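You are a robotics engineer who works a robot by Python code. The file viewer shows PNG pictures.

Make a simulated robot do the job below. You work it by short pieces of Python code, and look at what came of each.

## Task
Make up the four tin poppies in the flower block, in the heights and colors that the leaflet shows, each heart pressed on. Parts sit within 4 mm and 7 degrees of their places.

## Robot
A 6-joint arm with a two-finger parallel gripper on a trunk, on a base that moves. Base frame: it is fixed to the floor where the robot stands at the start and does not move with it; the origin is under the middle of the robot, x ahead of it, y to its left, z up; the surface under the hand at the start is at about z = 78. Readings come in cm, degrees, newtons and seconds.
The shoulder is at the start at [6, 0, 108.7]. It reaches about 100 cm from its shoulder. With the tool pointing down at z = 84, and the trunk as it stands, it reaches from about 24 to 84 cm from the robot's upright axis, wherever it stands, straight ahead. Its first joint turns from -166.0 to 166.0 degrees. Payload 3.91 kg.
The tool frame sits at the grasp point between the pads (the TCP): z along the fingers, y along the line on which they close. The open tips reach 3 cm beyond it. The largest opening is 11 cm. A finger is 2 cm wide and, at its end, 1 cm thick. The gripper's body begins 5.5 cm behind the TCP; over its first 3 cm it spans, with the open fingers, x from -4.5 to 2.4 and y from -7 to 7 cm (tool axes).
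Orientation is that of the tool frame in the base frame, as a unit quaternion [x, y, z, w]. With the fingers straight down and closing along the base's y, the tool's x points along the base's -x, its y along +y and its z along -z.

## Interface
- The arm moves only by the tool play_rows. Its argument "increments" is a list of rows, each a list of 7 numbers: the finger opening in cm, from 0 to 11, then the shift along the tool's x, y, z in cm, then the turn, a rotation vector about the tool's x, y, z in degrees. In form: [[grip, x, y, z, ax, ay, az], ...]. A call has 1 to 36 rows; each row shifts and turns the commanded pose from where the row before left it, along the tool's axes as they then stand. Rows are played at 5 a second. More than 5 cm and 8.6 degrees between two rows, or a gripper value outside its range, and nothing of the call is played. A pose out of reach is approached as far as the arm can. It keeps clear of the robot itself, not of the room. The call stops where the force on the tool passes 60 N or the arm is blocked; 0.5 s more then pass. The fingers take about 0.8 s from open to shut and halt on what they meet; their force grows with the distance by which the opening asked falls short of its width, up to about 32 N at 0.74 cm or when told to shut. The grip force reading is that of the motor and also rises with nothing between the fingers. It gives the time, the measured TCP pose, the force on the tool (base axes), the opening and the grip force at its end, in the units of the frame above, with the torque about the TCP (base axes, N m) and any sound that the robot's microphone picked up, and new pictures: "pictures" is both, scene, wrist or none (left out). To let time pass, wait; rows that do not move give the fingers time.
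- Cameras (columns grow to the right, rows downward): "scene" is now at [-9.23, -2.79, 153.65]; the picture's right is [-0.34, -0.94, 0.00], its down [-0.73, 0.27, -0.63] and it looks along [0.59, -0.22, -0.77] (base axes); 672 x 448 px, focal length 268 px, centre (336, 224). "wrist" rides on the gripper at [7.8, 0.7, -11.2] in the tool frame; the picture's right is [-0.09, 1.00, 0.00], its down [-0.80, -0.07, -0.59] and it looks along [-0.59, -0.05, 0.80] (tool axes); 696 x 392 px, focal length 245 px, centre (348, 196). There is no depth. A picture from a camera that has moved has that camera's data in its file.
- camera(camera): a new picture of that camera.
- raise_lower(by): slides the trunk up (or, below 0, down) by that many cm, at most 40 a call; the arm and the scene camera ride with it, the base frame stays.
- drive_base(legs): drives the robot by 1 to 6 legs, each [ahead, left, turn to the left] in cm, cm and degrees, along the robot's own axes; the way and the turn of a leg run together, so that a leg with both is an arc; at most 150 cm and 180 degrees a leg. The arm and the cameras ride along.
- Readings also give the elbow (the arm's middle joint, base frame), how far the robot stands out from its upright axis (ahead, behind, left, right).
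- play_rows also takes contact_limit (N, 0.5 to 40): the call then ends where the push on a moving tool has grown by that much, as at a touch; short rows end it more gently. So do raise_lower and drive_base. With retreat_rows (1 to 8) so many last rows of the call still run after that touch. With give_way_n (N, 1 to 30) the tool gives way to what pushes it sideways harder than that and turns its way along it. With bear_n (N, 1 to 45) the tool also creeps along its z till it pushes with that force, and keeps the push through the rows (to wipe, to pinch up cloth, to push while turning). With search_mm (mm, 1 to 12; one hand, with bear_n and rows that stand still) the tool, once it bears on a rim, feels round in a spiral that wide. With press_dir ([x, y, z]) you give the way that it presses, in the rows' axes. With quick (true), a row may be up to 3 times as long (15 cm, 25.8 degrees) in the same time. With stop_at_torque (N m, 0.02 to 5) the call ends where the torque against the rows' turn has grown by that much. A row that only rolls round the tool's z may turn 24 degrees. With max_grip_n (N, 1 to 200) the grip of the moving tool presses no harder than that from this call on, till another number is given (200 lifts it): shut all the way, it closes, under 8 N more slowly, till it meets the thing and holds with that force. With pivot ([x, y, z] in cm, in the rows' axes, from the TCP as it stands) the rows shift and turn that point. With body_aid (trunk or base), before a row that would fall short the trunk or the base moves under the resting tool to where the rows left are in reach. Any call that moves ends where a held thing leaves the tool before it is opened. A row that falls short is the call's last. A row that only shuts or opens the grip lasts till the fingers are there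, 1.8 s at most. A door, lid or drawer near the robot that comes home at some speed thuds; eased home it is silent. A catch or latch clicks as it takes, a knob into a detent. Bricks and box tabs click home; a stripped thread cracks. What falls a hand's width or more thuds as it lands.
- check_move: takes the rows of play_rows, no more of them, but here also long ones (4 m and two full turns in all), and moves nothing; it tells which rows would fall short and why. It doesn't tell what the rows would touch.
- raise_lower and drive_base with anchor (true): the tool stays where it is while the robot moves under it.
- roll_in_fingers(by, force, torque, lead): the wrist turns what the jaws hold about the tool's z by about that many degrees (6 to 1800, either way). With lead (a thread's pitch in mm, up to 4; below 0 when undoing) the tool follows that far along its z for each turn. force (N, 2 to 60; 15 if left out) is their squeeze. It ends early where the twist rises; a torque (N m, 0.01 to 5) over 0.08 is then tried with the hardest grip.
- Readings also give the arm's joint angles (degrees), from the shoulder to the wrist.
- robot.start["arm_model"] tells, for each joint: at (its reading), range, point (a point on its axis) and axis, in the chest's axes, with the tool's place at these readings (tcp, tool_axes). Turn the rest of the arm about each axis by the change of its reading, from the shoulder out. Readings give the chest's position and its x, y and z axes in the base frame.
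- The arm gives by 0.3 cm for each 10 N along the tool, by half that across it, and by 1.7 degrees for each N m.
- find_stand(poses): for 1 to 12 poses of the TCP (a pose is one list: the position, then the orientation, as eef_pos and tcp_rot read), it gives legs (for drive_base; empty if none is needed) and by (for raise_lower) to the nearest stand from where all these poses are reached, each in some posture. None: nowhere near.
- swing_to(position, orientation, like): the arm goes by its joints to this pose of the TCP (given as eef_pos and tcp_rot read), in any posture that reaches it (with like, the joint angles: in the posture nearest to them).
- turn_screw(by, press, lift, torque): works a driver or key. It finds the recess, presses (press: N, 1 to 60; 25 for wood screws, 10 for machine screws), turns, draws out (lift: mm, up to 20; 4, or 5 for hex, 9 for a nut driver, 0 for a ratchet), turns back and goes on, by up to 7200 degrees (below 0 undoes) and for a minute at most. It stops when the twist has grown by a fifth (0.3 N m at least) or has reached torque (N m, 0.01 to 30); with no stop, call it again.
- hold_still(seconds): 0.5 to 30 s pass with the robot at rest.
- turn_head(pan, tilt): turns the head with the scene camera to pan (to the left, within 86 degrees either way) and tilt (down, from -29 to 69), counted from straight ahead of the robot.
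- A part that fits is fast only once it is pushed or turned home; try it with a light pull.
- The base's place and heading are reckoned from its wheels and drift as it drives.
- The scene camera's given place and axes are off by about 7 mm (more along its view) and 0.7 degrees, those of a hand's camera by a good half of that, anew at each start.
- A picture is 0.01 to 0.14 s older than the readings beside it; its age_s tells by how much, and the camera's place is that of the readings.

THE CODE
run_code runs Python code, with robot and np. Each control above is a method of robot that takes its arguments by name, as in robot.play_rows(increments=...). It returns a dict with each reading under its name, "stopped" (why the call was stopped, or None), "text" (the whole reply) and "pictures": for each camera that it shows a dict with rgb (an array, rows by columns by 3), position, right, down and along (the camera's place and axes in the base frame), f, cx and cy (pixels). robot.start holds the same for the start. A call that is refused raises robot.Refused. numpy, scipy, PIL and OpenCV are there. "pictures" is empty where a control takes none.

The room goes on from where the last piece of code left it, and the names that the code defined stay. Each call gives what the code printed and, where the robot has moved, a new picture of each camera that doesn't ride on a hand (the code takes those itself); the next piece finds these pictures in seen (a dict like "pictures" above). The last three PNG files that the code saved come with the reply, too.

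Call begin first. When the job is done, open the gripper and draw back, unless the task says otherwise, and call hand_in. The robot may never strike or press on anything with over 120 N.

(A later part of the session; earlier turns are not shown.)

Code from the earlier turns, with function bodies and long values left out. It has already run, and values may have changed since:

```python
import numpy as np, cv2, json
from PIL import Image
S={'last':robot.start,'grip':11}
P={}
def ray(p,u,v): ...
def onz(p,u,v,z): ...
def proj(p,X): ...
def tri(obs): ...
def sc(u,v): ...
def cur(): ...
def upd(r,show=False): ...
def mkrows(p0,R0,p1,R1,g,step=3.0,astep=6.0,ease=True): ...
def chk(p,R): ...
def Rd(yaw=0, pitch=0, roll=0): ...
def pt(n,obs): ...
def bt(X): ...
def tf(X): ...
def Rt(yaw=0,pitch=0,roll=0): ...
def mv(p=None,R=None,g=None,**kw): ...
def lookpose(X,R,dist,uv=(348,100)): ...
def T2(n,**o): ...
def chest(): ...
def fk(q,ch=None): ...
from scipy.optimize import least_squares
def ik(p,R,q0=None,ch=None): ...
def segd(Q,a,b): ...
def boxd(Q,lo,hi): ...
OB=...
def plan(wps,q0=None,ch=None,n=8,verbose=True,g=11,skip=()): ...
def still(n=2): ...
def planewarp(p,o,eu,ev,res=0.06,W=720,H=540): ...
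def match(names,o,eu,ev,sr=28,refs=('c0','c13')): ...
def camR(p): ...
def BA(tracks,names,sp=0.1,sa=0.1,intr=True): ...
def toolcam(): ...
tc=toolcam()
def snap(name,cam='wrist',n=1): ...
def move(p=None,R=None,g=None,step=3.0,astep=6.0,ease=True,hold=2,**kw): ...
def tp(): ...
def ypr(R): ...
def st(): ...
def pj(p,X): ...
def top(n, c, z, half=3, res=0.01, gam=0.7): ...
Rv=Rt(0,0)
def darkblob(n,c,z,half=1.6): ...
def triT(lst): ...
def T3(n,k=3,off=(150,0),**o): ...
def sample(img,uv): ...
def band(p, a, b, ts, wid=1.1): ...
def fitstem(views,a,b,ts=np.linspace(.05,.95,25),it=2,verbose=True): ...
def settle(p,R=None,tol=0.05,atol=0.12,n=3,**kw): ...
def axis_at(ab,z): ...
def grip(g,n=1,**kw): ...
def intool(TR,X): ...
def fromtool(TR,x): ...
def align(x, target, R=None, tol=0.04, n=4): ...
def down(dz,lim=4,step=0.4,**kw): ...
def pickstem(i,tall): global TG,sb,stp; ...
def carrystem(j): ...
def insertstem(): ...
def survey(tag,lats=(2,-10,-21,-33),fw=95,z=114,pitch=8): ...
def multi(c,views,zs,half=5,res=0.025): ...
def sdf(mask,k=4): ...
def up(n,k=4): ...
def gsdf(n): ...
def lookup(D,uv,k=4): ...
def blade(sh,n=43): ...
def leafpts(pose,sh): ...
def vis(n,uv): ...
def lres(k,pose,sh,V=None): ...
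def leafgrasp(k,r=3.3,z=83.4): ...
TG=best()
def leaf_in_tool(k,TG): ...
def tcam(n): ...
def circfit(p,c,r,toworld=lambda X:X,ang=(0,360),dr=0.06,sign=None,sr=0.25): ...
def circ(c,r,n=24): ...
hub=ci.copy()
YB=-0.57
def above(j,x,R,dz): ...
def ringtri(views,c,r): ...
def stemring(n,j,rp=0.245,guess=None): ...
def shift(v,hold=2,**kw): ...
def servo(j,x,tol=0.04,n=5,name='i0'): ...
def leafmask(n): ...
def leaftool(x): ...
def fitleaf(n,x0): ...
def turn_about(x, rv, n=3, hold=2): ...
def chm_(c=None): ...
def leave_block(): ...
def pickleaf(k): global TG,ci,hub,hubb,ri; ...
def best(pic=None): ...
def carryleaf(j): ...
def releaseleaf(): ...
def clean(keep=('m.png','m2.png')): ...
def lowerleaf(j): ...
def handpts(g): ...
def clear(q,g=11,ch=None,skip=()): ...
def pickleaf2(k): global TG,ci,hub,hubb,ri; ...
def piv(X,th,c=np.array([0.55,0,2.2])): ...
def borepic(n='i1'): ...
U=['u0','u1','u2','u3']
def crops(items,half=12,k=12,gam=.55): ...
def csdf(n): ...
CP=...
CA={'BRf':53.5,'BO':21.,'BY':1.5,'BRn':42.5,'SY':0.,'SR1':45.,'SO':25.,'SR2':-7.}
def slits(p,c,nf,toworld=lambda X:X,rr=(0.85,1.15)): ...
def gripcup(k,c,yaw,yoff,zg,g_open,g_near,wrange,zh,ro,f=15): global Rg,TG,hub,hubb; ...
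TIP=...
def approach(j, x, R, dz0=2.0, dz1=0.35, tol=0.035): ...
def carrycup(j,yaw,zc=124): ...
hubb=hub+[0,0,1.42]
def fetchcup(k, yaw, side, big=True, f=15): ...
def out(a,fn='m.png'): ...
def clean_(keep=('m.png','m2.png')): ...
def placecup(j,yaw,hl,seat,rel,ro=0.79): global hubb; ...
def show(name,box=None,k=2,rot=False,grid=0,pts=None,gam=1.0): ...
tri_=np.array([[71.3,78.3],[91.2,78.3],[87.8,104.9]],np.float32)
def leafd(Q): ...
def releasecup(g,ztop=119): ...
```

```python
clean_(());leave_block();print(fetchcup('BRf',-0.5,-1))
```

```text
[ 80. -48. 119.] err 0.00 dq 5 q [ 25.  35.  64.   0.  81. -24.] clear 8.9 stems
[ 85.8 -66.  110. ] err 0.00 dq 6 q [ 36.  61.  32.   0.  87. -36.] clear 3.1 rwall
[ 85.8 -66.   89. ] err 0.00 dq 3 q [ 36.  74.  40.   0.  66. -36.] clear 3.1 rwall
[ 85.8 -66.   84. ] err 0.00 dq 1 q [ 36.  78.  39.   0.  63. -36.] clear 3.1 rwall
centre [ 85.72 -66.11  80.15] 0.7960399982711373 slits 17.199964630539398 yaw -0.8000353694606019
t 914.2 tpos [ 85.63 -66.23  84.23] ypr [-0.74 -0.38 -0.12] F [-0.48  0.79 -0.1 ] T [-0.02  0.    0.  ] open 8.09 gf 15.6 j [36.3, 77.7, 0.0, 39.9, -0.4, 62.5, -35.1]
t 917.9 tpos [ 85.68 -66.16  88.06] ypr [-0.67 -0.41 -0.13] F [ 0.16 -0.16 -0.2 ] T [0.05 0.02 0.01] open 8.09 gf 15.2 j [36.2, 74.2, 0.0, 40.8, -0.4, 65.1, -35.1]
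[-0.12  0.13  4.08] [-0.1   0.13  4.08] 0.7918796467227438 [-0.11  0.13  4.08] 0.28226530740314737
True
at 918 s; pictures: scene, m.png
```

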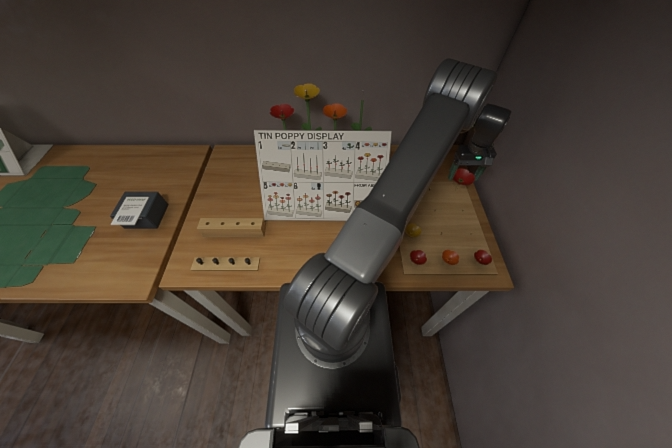

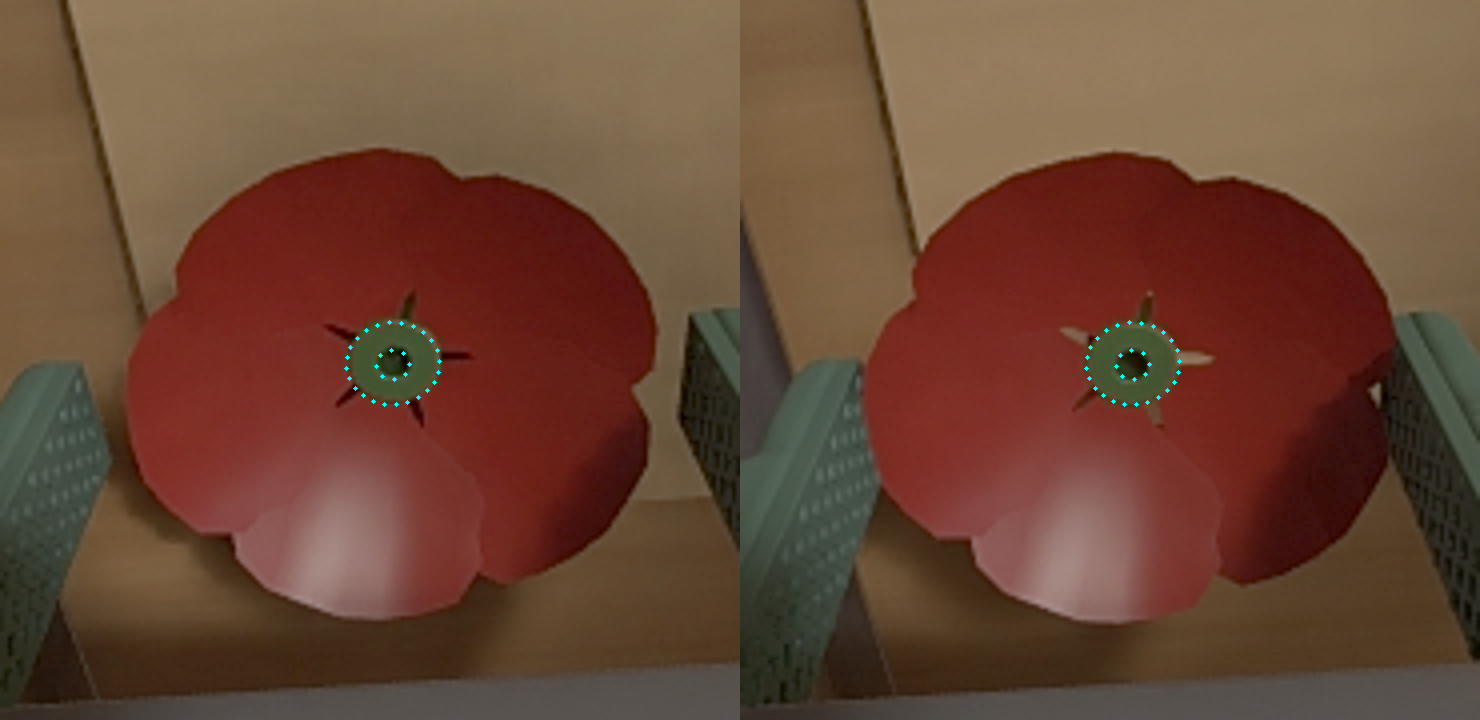

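```python
print(placecup(3,YB,1.55,106.5,9.2))
```

```text
[ 85.68 -66.16 113.  ] err 0.00 dq 4 q [ 36.  60.  29.  -0.  91. -35.] clear 3.5 rwall
[ 80. -46. 122.] err 0.00 dq 6 q [ 23.  33.  63.  -0.  85. -22.] clear 6.0 rwall
[ 92.   -29.44 122.  ] err 0.00 dq 3 q [ 4. 41. 50. -0. 89. -3.] clear 11.3 stems
[100.   -29.44 118.5 ] err 0.00 dq 3 q [ 3. 54. 32. -0. 94. -2.] clear 6.0 stems
[100.   -29.44 117.69] err 0.00 dq 0 q [ 3. 54. 33. -0. 93. -2.] clear 5.4 stems
t 930.8 tpos [ 99.96 -29.5  117.6 ] ypr [-0.36 -0.02  0.  ] F [ 0.03  0.54 -0.4 ] T [ 0.   -0.01  0.02] open 8.08 gf 15.0 j [3.4, 53.6, 0.0, 33.6, 0.0, 92.7, -2.8]
approach 13 [-0.05 -0.02 -0.52]
t 944.4 tpos [100.02 -29.49 115.  ] ypr [-0.44  0.06 -0.  ] F [0.22 0.29 0.4 ] T [ 0.02 -0.02  0.01] open 8.08 gf 15.4 j [3.4, 54.2, 0.0, 36.6, 0.0, 89.0, -2.7]
[100.13 -29.36 109.37]
STOPPED: stopped in row 26: the force on the tool changed by as much as was asked; the commanded pose now lies on the row's line, as far along as the tool got
t 950.5 tpos [100.13 -29.35 112.11] ypr [-0.44  0.06 -0.  ] F [-0.48  0.15  0.7 ] T [-0.    0.01 -0.03] open 8.08 gf 15.0 j [3.3, 55.2, 0.0, 39.3, 0.0, 85.3, -2.6]
[100.24 -29.22 106.49]
t 956.0 tpos [100.02 -29.37 118.98] ypr [-0.36 -0.02  0.  ] F [-0.03  0.09  0.5 ] T [0.01 0.04 0.01] open 9.18 gf 0.1 j [3.3, 53.5, 0.0, 31.6, 0.0, 94.8, -2.7]
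True
at 956 s; pictures: scene, m.png, m2.png
```

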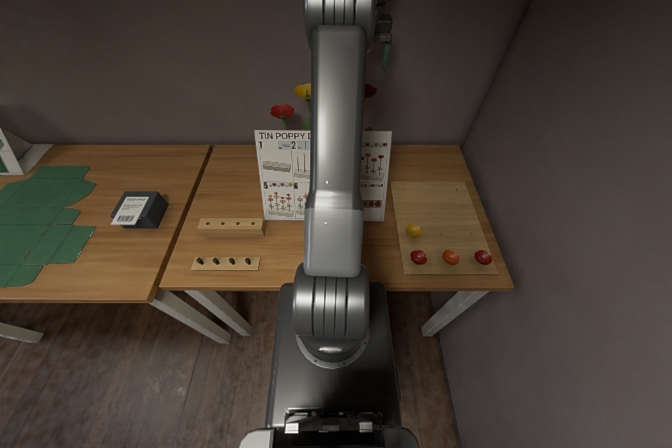

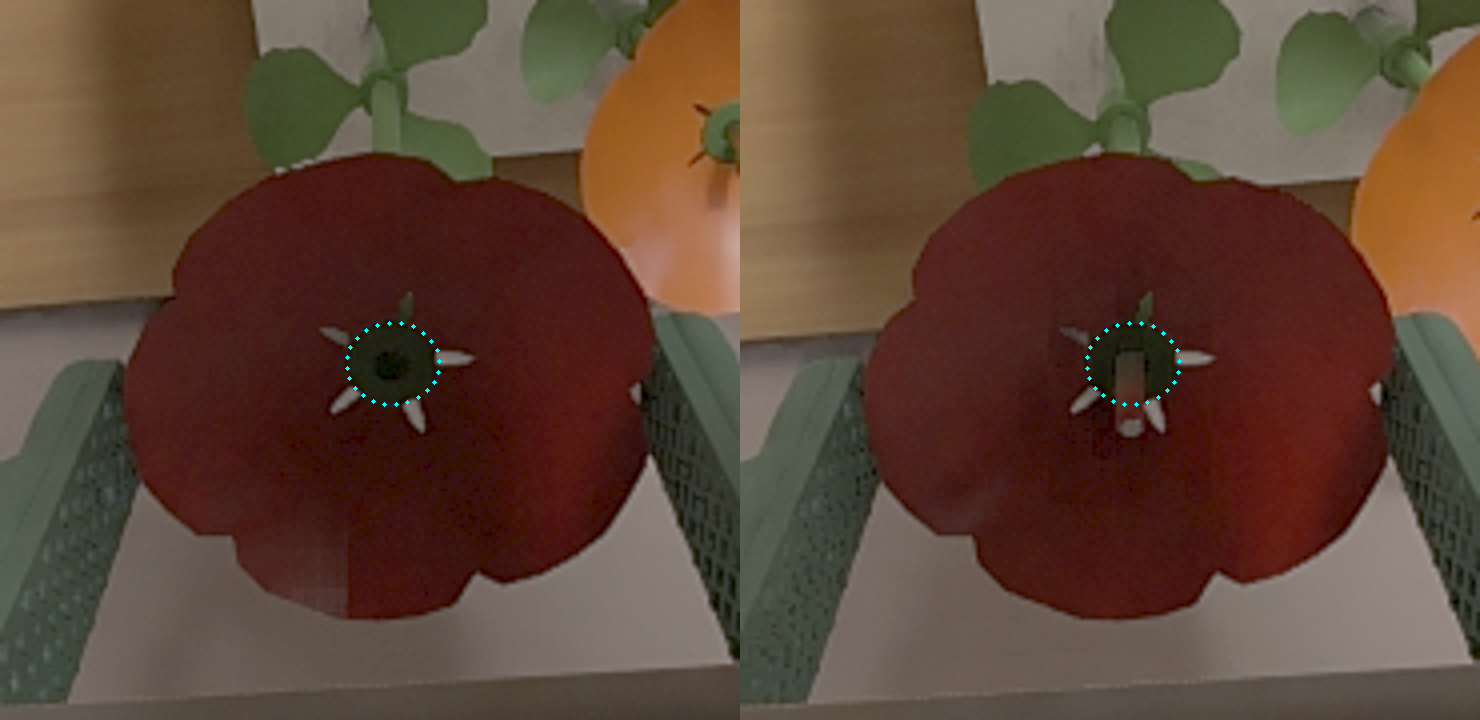

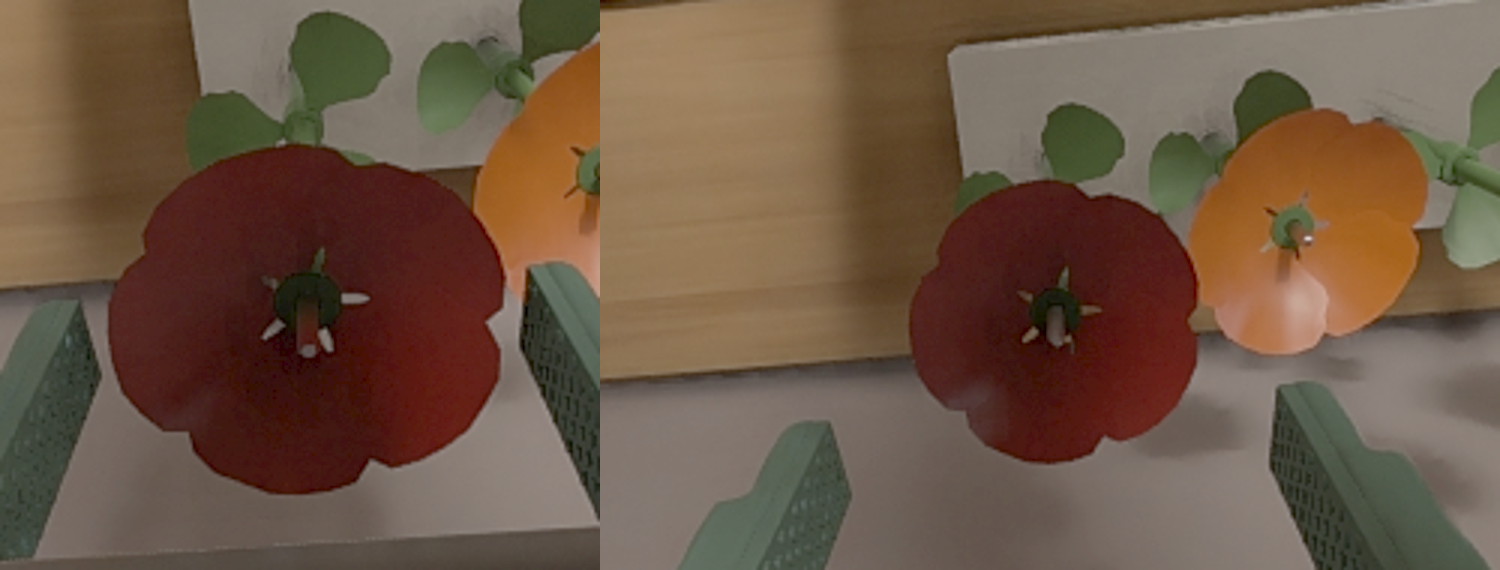

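```python
clean_(())
def survey2(z=118,fw=99.5,lats=(-29.3,-20.3,-11.3,-2.3),tag='u'):
    p=tp();mv([p[0],p[1],max(p[2],z)],g=11)
    for i,l in enumerate(lats):
        mv([fw,l,z],Rv);snap(f'{tag}{i}',n=3)
survey2()
for j in range(4):
    V=[n for n in U if abs(tf(P[n]['T'])[1]-TIP[j][1])<10]
    X,e=ringtri(V,TIP[j]-[0,0,2.0],0.79);print(j,X,e.ravel(),TIP[j])
out(np.vstack([crops([(n,TIP[j]) for n in U],10,13) for j in range(4)]))
```

```text
0 [100.5   -2.36 100.74] [ 0.  -0.2  0.   0.2] [100.42  -2.35 103.1 ]
1 [100.29 -11.39 107.95] [-0.2  0.   0.3 -0.1 -0.2  0.1] [100.28 -11.33 110.08]
2 [100.32 -20.37 100.96] [ 0.1 -0.1 -0.2  0.1  0.1  0. ] [100.28 -20.31 103.08]
3 [100.2  -29.34 107.9 ] [-0.  -0.2  0.   0.2] [100.1  -29.31 110.06]
at 964 s; pictures: scene, m.png
```

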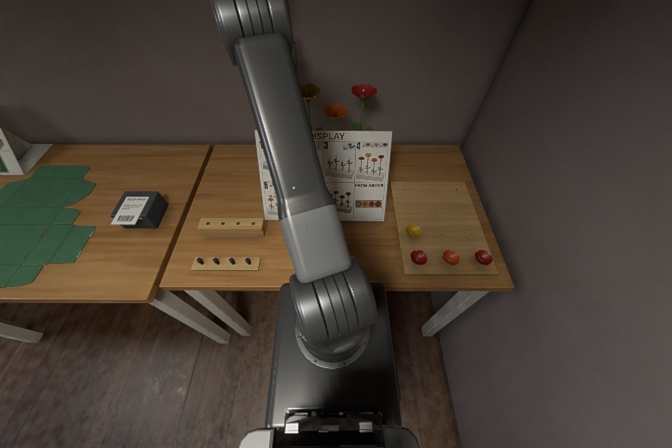

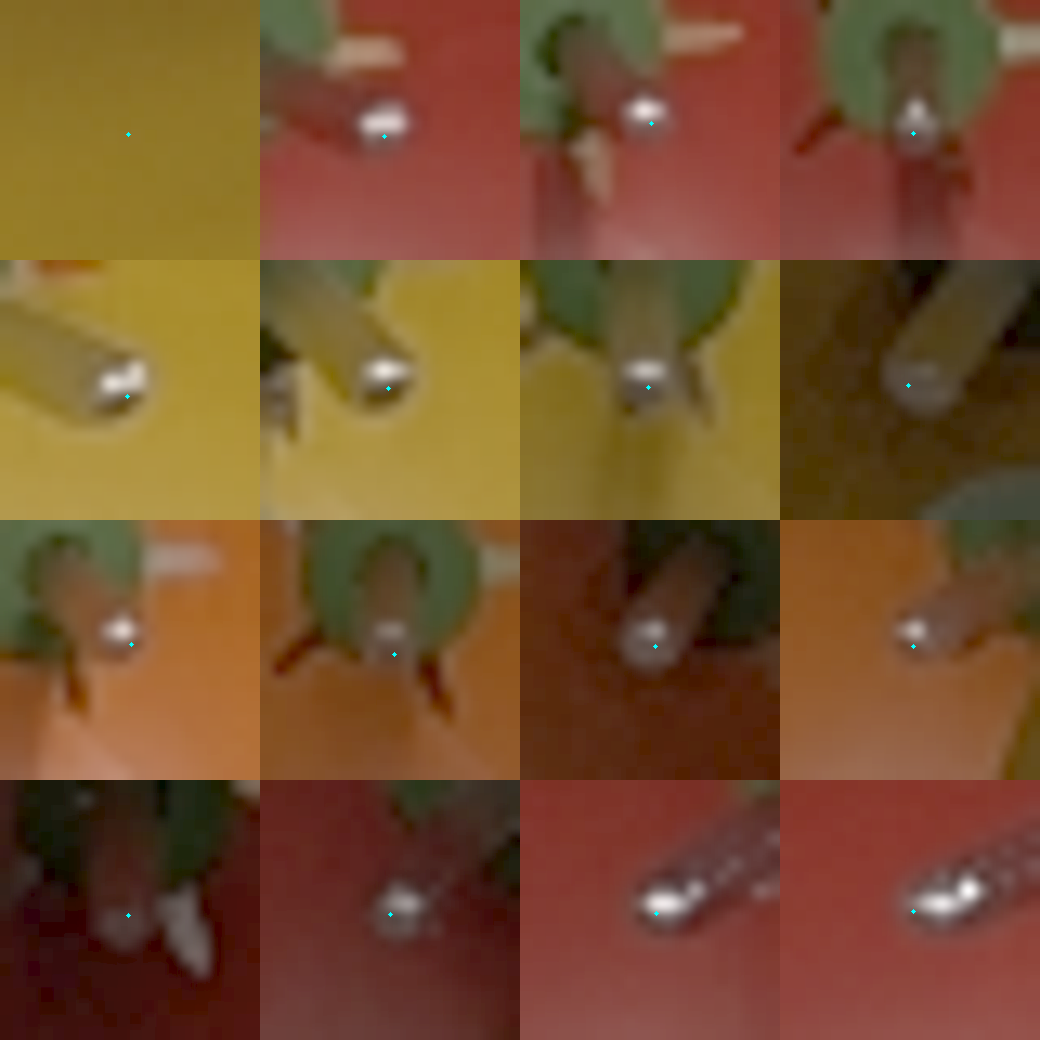

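```python
TIP={0:np.array([100.43,-2.36,103.05]),1:np.array([100.30,-11.34,110.05]),2:np.array([100.29,-20.34,103.05]),3:np.array([100.18,-29.33,110.02])}
def flowerd(Q,tall=112.0,short=105.0):
    out_=[]
    for j in range(4):
        zt=FT[j];r_=np.hypot(Q[:,0]-TIP[j][0],Q[:,1]-TIP[j][1]);out_.append(np.hypot(np.maximum(r_-4.25,0),np.maximum(Q[:,2]-zt,0)))
    return np.min(out_,0)
FT={0:103.2,1:110.2,2:103.2,3:110.2};OB['stems']=flowerd
mv([94,-2.3,120]);
c=CP['SY'];Rg=Rt(-45,0)
wps=[([75,-45,119],Rg),([c[0],c[1],105],Rg),([c[0],c[1],89],Rg)]
plan(wps,g=6.6,skip=('tray','table'))
mv(*wps[0],g=6.6);mv(*wps[1]);mv(*wps[2],step=1.5);snap('g0',n=3)
X,e=ringtri(['v3','v4','g0'],np.r_[c,79.7],0.62);print(X,e.ravel())
print(circfit(P['g0'],X,0.62,bt),circfit(P['g0'],X,0.29,bt,sr=0.1),slits(P['g0'],X,4,bt,(0.68,0.95)))
def cres(x,V):return np.concatenate([lookup(csdf(n),pj(P[n],x[:3]+x[3]*np.c_[np.cos(a_),np.sin(a_),0*a_])) for n in V])
a_=np.radians(np.concatenate([np.array([-8,0,8])+90*i for i in range(4)]))
x=least_squares(cres,np.r_[X[:2],81.6,2.6],args=(['v3','v4','g0'],),loss='soft_l1',f_scale=.5).x;print('rim',x)
out(show('g0',box=(270,70,430,220),k=7,gam=.65,pts=pj(P['g0'],np.vstack([circ(X,0.62),circ(x[:3],x[3],48)]))))
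```

```text
[ 75. -45. 119.] err 0.00 dq 9 q [24. 28. 75.  0. 77. 21.] clear 7.7 stems
[ 65.95 -45.85 105.  ] err 0.00 dq 3 q [30. 30. 98.  0. 52. 15.] clear 14.7 leaflet
[ 65.95 -45.85  89.  ] err 0.00 dq 3 q [ 30.  50. 102.   0.  28.  15.] clear 8.1 leaflet
[ 65.96 -45.8   79.84] [ 0.   0.4 -0.3 -1.1  0.7  0.3]
(array([ 65.91, -45.87,  79.84]), np.float64(0.6241805246689455)) (array([ 65.92, -45.85,  79.84]), np.float64(0.2872324629403189)) 43.79221439721927
rim [ 66.08 -45.84  81.11   2.72]
at 976 s; pictures: scene, m.png
```

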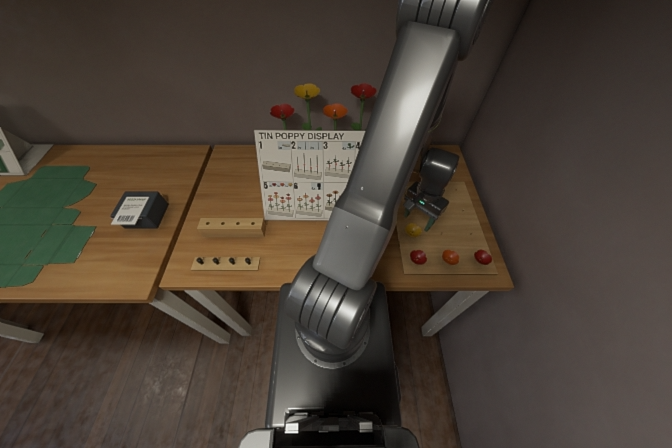

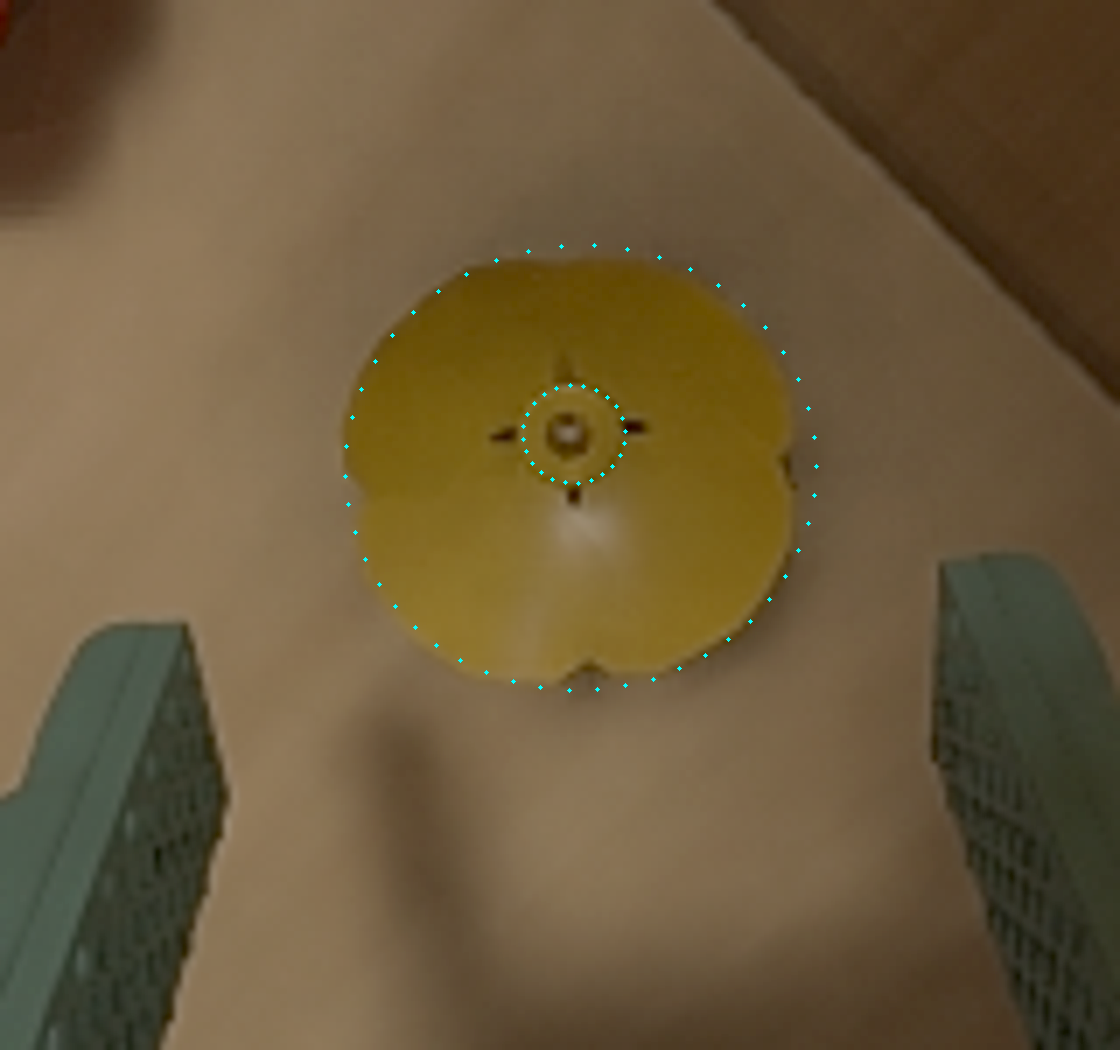

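```python
def edgescore(n,c,z,r,angs):
    a=np.radians(angs);U_=np.c_[np.cos(a),np.sin(a),0*a];C=np.array([c[0],c[1],z]);img=P[n]['rgb']
    o=sample(img,pj(P[n],C+U_*(r+.07))[None])[0];i=sample(img,pj(P[n],C+U_*(r-.07))[None])[0]
    return np.sqrt(np.linalg.norm(o-i,axis=1)).mean()
for k,V in dict(SY=['v3','v4','v6','g0'],SO=['v5','v6'],SR1=['v5','v6'],SR2=['v5','v6']).items():
    X,e=ringtri(V,np.r_[CP[k],79.75],0.62);s_=np.mean([slits(P[n],X,4,bt,(0.68,0.95))%90 for n in V[-1:]]);CA[k]=s_-45
    res=[]
    for offs_ in([-8,-4,0,4,8],[-26,-23,23,26]):
        angs=np.concatenate([CA[k]+90*i+np.array(offs_) for i in range(4)])
        res.append(np.round(max((np.mean([edgescore(n,X,z,r,angs) for n in V]),z,r) for z in np.arange(80.8,82.2,.05) for r in np.arange(2.3,2.9,.025)),2))
    print(k,X,CA[k],res);CP[k]=X[:2]
X=np.array([65.87,-55.86,80.15])
for offs_ in([-8,-4,0,4,8],[-22,22]):
    angs=np.concatenate([40.4+72*i+np.array(offs_) for i in range(5)])
    print(np.round(max((np.mean([edgescore(n,X,z,r,angs) for n in ['v3','v4','v5','v6']]),z,r) for z in np.arange(81.2,82.8,.05) for r in np.arange(3.8,4.4,.025)),2))
```

```text
SY [ 65.97 -45.8   79.86] -1.2922934406864144 [array([ 4.42, 81.35,  2.72]), array([ 4.03, 81.25,  2.67])]
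SO [ 55.87 -55.7   80.1 ] 25.144967301161728 [array([ 6.59, 81.5 ,  2.67]), array([ 6.82, 81.5 ,  2.65])]
SR1 [ 56.02 -45.73  79.91] -40.784444265289 [array([ 7.11, 81.35,  2.67]), array([ 6.96, 81.3 ,  2.65])]
SR2 [ 55.77 -65.66  80.02] -16.77202178972602 [array([ 7.33, 81.55,  2.65]), array([ 6.98, 81.45,  2.65])]
[ 6.18 82.1   4.17]
[ 5.68 82.05  4.1 ]
at 976 s; pictures: none, as the robot has not moved
```

```python
ZS,RS_,ZG=79.8,0.62,83.65
def gripcup(k,c,yaw,yoff,zg,g_open,g_near,wrange,zh,ro,f=15):
    global hub,hubb,TG,Rg
    Rg=Rt(yaw,0);g0=np.r_[c[:2],zg]+tf(Rg.apply([0,yoff,0]))
    mv(g0+[0,0,2.5],Rg,g=g_open);settle(g0+[0,0,2.5],Rg,tol=0.07,atol=0.3,n=2)
    r=mv(g0,Rg,step=0.4,contact_limit=2.5)
    if r['stopped']:st();return False
    settle(g0,Rg,tol=0.07,atol=0.35,n=2);snap('g1',n=2)
    grip(g_near);grip(0,3,max_grip_n=7);still(2);grip(0,3,max_grip_n=f);st();snap('g2',n=2);TG=best()
    h0=intool(TG,np.r_[c[:2],zh]);ok=wrange[0]<S['last']['opening']<wrange[1]
    if ok:
        r=down(-1.0,4,0.15)
        if not r['stopped']:r=down(-3.0,4,0.4)
        st()
    snap('g3',n=4)
    co,r1=circfit(tcam('g3'),h0,ro,sr=0.16);ci_,r2=circfit(tcam('g3'),co,0.29,sr=0.12);print(h0,co,r1,ci_,r2);hub=(co+ci_)/2
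    out(np.hstack([show(n,box=(285,90,415,225),k=5.5,gam=0.6,pts=proj(tc,np.vstack([circ(co,r1,16),circ(ci_,r2,8)]))) for n in('g1','g3')]))
    return ok
print(gripcup('SY',np.array([65.92,-45.86]),-46.2,0,ZG,6.4,5.6,(4.6,5.5),ZS,RS_))
```

```text
t 985.3 tpos [ 65.84 -45.81  83.65] ypr [-46.04  -0.27   0.02] F [-0.97 -0.55  1.6 ] T [-0.03 -0.02  0.01] open 4.92 gf 15.6 j [29.9, 57.1, 0.0, 100.9, 0.2, 22.2, 16.2]
t 989.2 tpos [ 65.92 -45.94  87.68] ypr [-46.02  -0.12   0.14] F [-0.    0.32 -0.2 ] T [-0.02  0.03  0.03] open 4.92 gf 15.3 j [30.0, 51.4, 0.0, 101.7, 0.3, 26.9, 16.0]
[-0.11  0.03  3.85] [-0.09 -0.03  3.85] 0.6057898658624286 [-0.13 -0.03  3.85] 0.2828482011658464
True
at 989 s; pictures: scene, m.png
```

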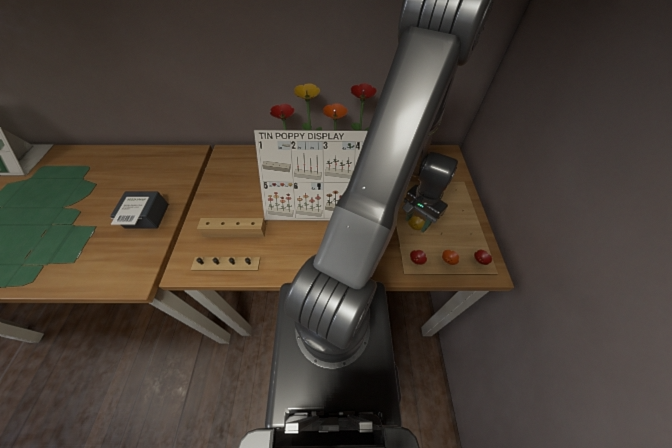

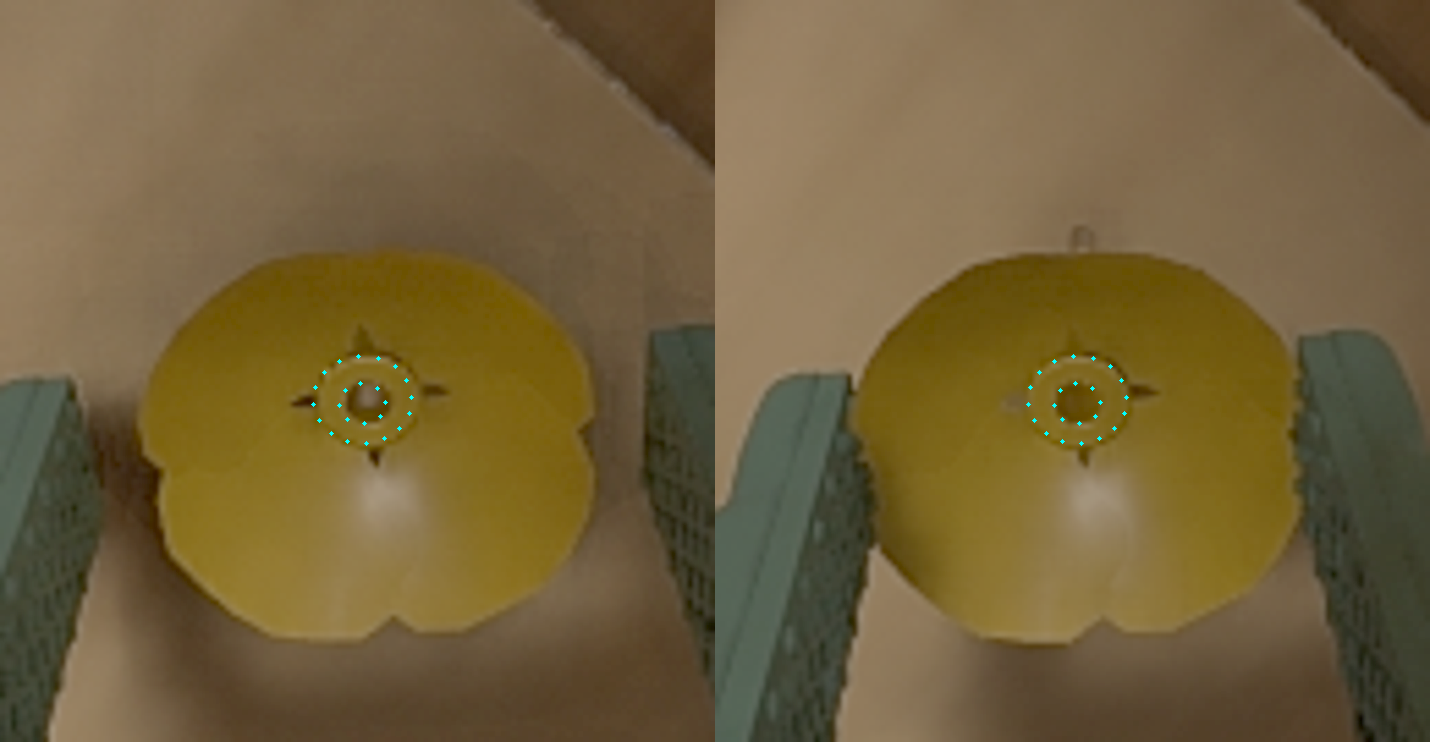

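```python
def placecup(j,yaw,hl,seat,rel,ro=0.62):
    global hubb
    hubb=hub+[0,0,hl]
    if not carrycup(j,yaw):return False
    e=approach(j,hubb,S['R']);snap('i0',n=2)
    r=down(1.2,2,0.08);still();st();z=fromtool(best(),hubb);print(z)
    if not r['stopped'] and S['last']['force'][2]<1.6:
        r=down(z[2]-seat+0.4,2.5,0.1);still();st();z=fromtool(best(),hubb);print(z)
    snap('i1',n=2)
    out(np.hstack([show(n,box=(255,70,440,250),k=4,gam=0.55,pts=proj(tc,np.vstack([circ(hub,ro)]))) for n in('i0','i1')]))
    if abs(z[2]-seat)<0.2 and rel:releasecup(rel);return True
    return False
print(placecup(0,-45+YB,1.2,101.1,5.7))
```

```text
[ 65.92 -45.94 113.  ] err 0.00 dq 5 q [30. 23. 93.  0. 65. 16.] clear 9.7 leaflet
[ 80. -46. 122.] err 0.00 dq 4 q [23. 33. 63.  0. 85. 24.] clear 15.9 leaflet
[ 92.    -2.26 122.  ] err 0.00 dq 7 q [-22.  43.  46.  -0.  91.  68.] clear 9.6 stems
[100.38  -2.26 118.5 ] err 0.00 dq 3 q [-19.  58.  25.  -0.  97.  65.] clear 5.6 stems
[100.38  -2.26 110.1 ] err 0.00 dq 2 q [-19.  59.  35.  -0.  86.  65.] clear 1.6 stems
t 1004.5 tpos [100.4   -2.22 110.05] ypr [-45.56  -0.28   0.09] F [-0.56 -0.51 -1.5 ] T [-0.03  0.01 -0.02] open 4.92 gf 15.4 j [-19.0, 58.7, 0.0, 35.8, 0.3, 85.4, 64.8]
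approach 13 [ 0.02 -0.06 -0.29]
t 1018.9 tpos [100.41  -2.21 107.18] ypr [-45.58  -0.28   0.09] F [-0.16  0.16 -0.5 ] T [0.04 0.04 0.01] open 4.92 gf 15.6 j [-19.0, 59.9, 0.0, 38.1, 0.3, 81.9, 64.8]
[100.45  -2.29 102.14]
STOPPED: stopped in row 15: the force on the tool changed by as much as was asked; the commanded pose now lies on the row's line, as far along as the tool got
t 1023.0 tpos [100.41  -2.2  106.09] ypr [-45.5   -0.25   0.16] F [-0.26  0.76  1.4 ] T [-0.01 -0.03 -0.01] open 4.92 gf 15.7 j [-19.0, 60.4, 0.0, 38.9, 0.3, 80.5, 64.7]
[100.46  -2.27 101.04]
t 1031.0 tpos [100.29  -2.25 118.92] ypr [-45.51  -0.32   0.02] F [ 0.13 -0.69  0.1 ] T [ 0.01  0.01 -0.01] open 5.72 gf 0.1 j [-19.0, 56.7, 0.0, 25.6, 0.3, 97.7, 64.8]
True
at 1031 s; pictures: scene, m.png, m2.png
```

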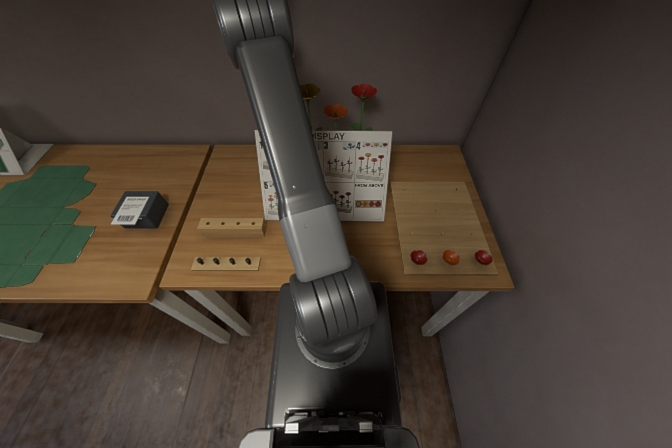

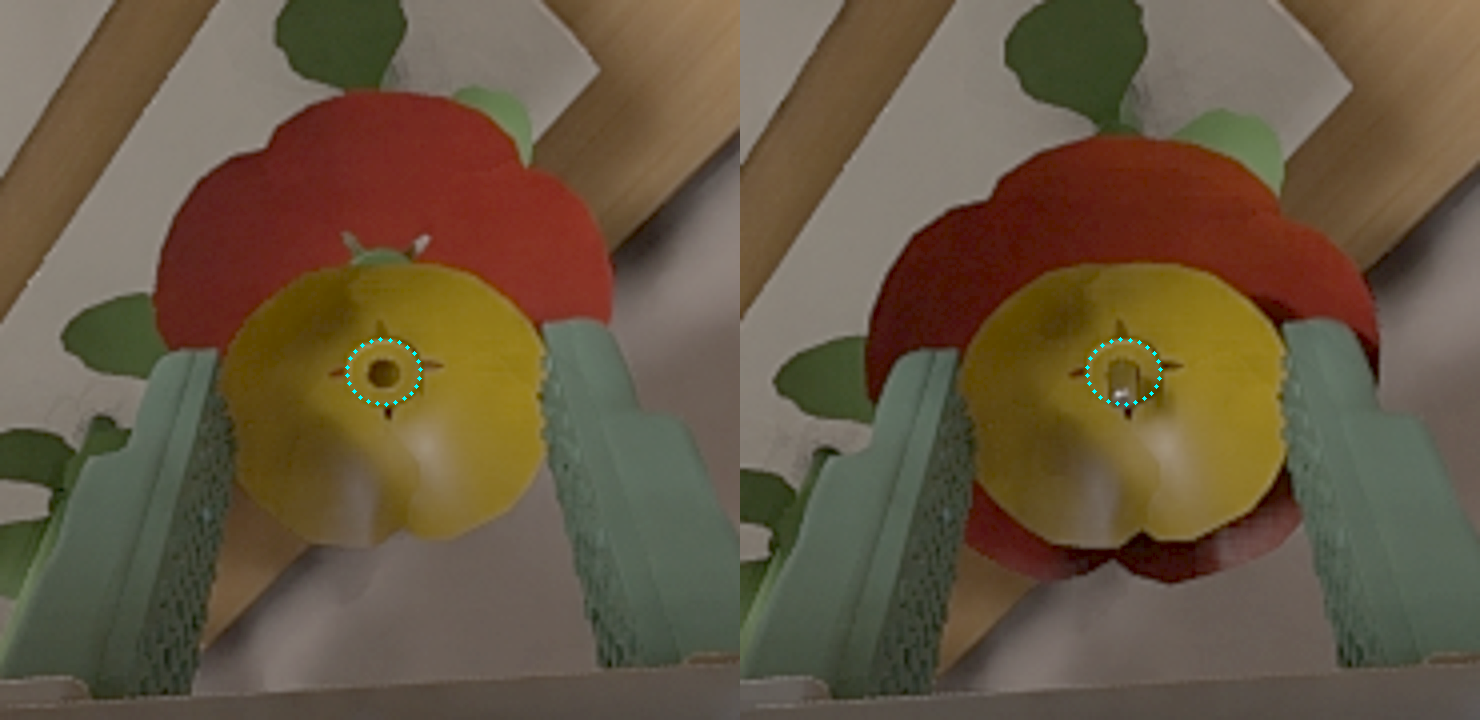

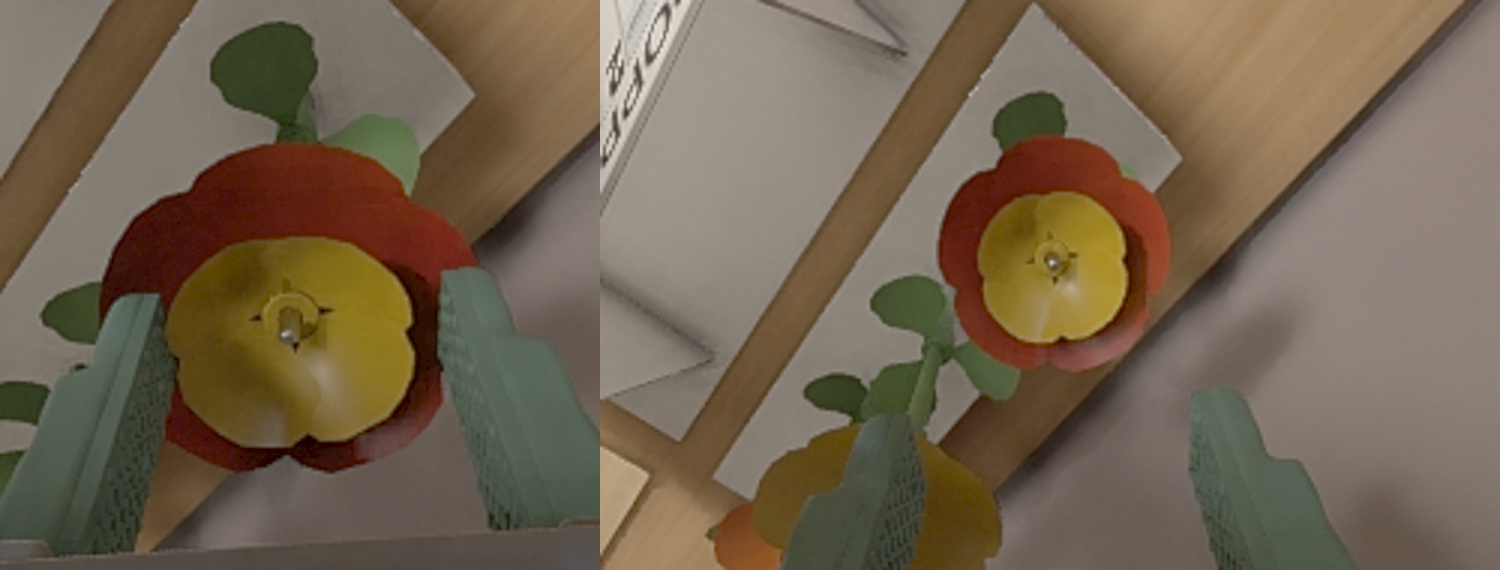

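```python
def fetchsmall(k,yaw):
    c=np.array(CP[k]);Rg=Rt(yaw,0);go=6.4
    wps=[([75,-48,119],Rt(yaw,0)),([c[0],c[1],108],Rg),([c[0],c[1],89],Rg),([c[0],c[1],83.6],Rg)]
    ok,_,cm=plan(wps,g=go,skip=('tray','table'))
    if not ok or cm[0]<1.4:return False
    mv(*wps[0],g=go);mv(*wps[1]);mv(*wps[2],step=1.5);snap('g0',n=3)
    X,r1=circfit(P['g0'],np.r_[c,ZS],RS_,bt,sr=0.3);X2,r2=circfit(P['g0'],X,0.29,bt,sr=0.1);a=slits(P['g0'],X,4,bt,(0.68,0.95))
    y2=a+90*np.round((yaw-a)/90);print('centre',X,r1,X2,r2,'slits',a,'yaw',y2)
    if abs(y2-yaw)>12 or np.linalg.norm(X[:2]-X2[:2])>0.1:out(show('g0',box=(270,70,430,220),k=6,gam=.65,pts=pj(P['g0'],circ(X,0.62))));return False
    return gripcup(k,(X+X2)/2,y2,0,ZG,go,5.6,(4.6,5.5),ZS,RS_)
clean_(());FT[0]=104;leave_block();print(fetchsmall('SR1',4))
```

```text
[ 75. -48. 119.] err 0.00 dq 13 q [ 27.  30.  72.   0.  78. -31.] clear 6.9 stems
[ 56.02 -45.73 108.  ] err 0.00 dq 5 q [ 38.  19. 108.   0.  53. -42.] clear 18.4 leaflet
[ 56.02 -45.73  89.  ] err 0.00 dq 4 q [ 38.  47. 114.   0.  19. -42.] clear 17.0 leaflet
[ 56.02 -45.73  83.6 ] err 0.00 dq 1 q [ 38.  56. 113.   0.  12. -42.] clear 15.3 leaflet
centre [ 55.99 -45.74  79.8 ] 0.647113609524818 [ 56.01 -45.73  79.8 ] 0.257254803763171 slits 4.682535993111626 yaw 4.682535993111626
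t 1055.0 tpos [ 56.03 -45.74  83.71] ypr [ 4.4  -0.12  0.24] F [ 0.98 -0.4   2.1 ] T [-0.06 -0.06 -0.03] open 4.94 gf 16.0 j [37.9, 55.2, 0.0, 113.0, 0.4, 12.0, -42.4]
t 1058.8 tpos [ 56.18 -45.79  87.6 ] ypr [ 4.48 -0.15  0.26] F [ 0.64 -0.31 -0.2 ] T [-0.    0.01 -0.01] open 4.94 gf 15.6 j [37.8, 48.8, 0.0, 113.8, 0.2, 17.6, -42.2]
[ 0.03 -0.01  3.91] [0.03 0.   3.91] 0.648292040438232 [0.06 0.02 3.91] 0.2722347690116663
True
at 1059 s; pictures: scene, m.png
```

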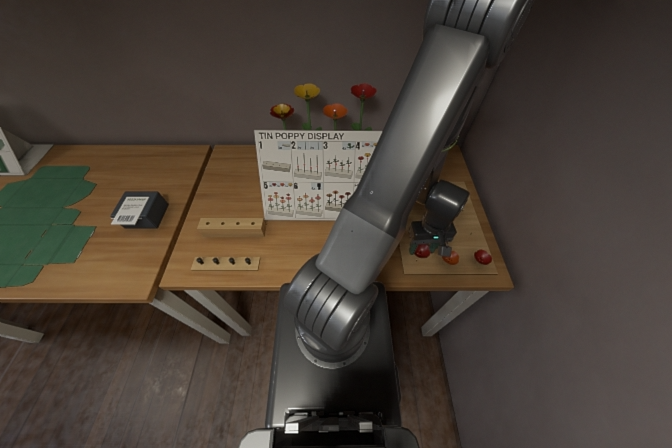

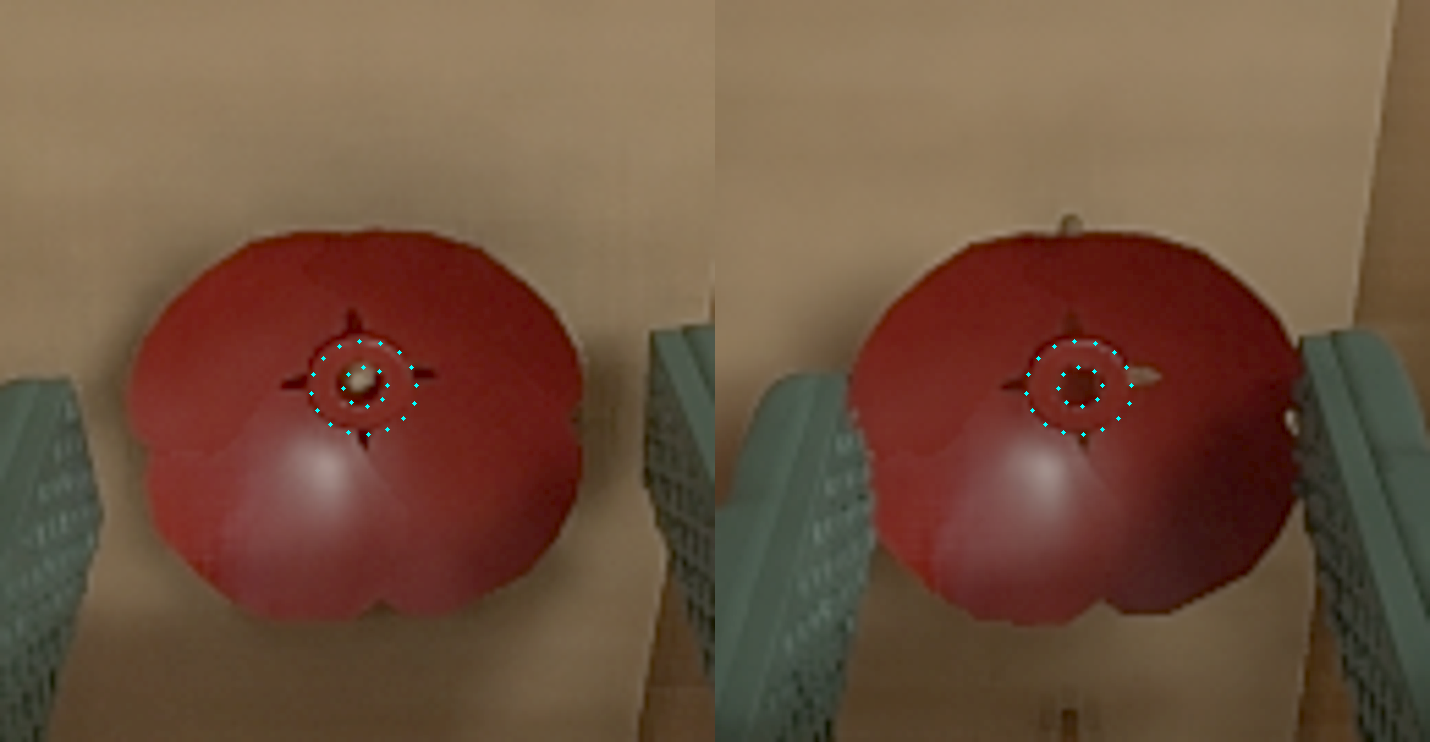

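```python
print(placecup(2,-45+YB,1.2,101.1,5.7))
```

```text
[ 56.18 -45.79 113.  ] err 0.00 dq 6 q [ 38.  14. 104.   0.  62. -42.] clear 18.0 leaflet
[ 80. -46. 122.] err 0.00 dq 6 q [ 23.  33.  63.   0.  85. -27.] clear 16.5 leaflet
[ 92.   -20.38 122.  ] err 0.00 dq 10 q [-5. 40. 52. -0. 89. 51.] clear 9.9 stems
[100.32 -20.38 118.5 ] err 0.00 dq 3 q [-4. 53. 33. -0. 94. 50.] clear 5.6 stems
[100.32 -20.38 110.16] err 0.00 dq 2 q [-4. 56. 42. -0. 83. 50.] clear 1.5 stems
t 1074.9 tpos [100.37 -20.33 110.25] ypr [-45.4  -0.1  -0.1] F [ 0.57 -0.12 -0.4 ] T [0.01 0.   0.  ] open 4.94 gf 15.8 j [-4.3, 55.3, 0.0, 42.2, 0.0, 82.5, 50.0]
approach 13 [-0.02 -0.01 -0.41]
t 1087.8 tpos [100.36 -20.35 107.27] ypr [-45.32  -0.15  -0.16] F [-0.35  0.09 -0.3 ] T [0.01 0.   0.01] open 4.94 gf 15.9 j [-4.3, 56.7, 0.0, 44.4, 0.0, 79.0, 49.9]
[100.32 -20.31 102.15]
STOPPED: stopped in row 15: the force on the tool changed by as much as was asked; the commanded pose now lies on the row's line, as far along as the tool got
t 1091.7 tpos [100.43 -20.33 106.04] ypr [-45.32  -0.1   -0.1 ] F [-0.26  0.44  0.5 ] T [ 0.01 -0.01  0.  ] open 4.94 gf 15.7 j [-4.3, 57.4, 0.0, 45.0, 0.0, 77.6, 49.9]
[100.39 -20.29 100.92]
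t 1099.6 tpos [100.41 -20.35 119.08] ypr [-45.35   0.22   0.28] F [-0.95  0.62 -0.5 ] T [ 0.03  0.02 -0.01] open 5.77 gf 0.0 j [-4.3, 52.6, 0.0, 33.1, 0.0, 93.8, 49.9]
True
at 1100 s; pictures: scene, m.png, m2.png
```

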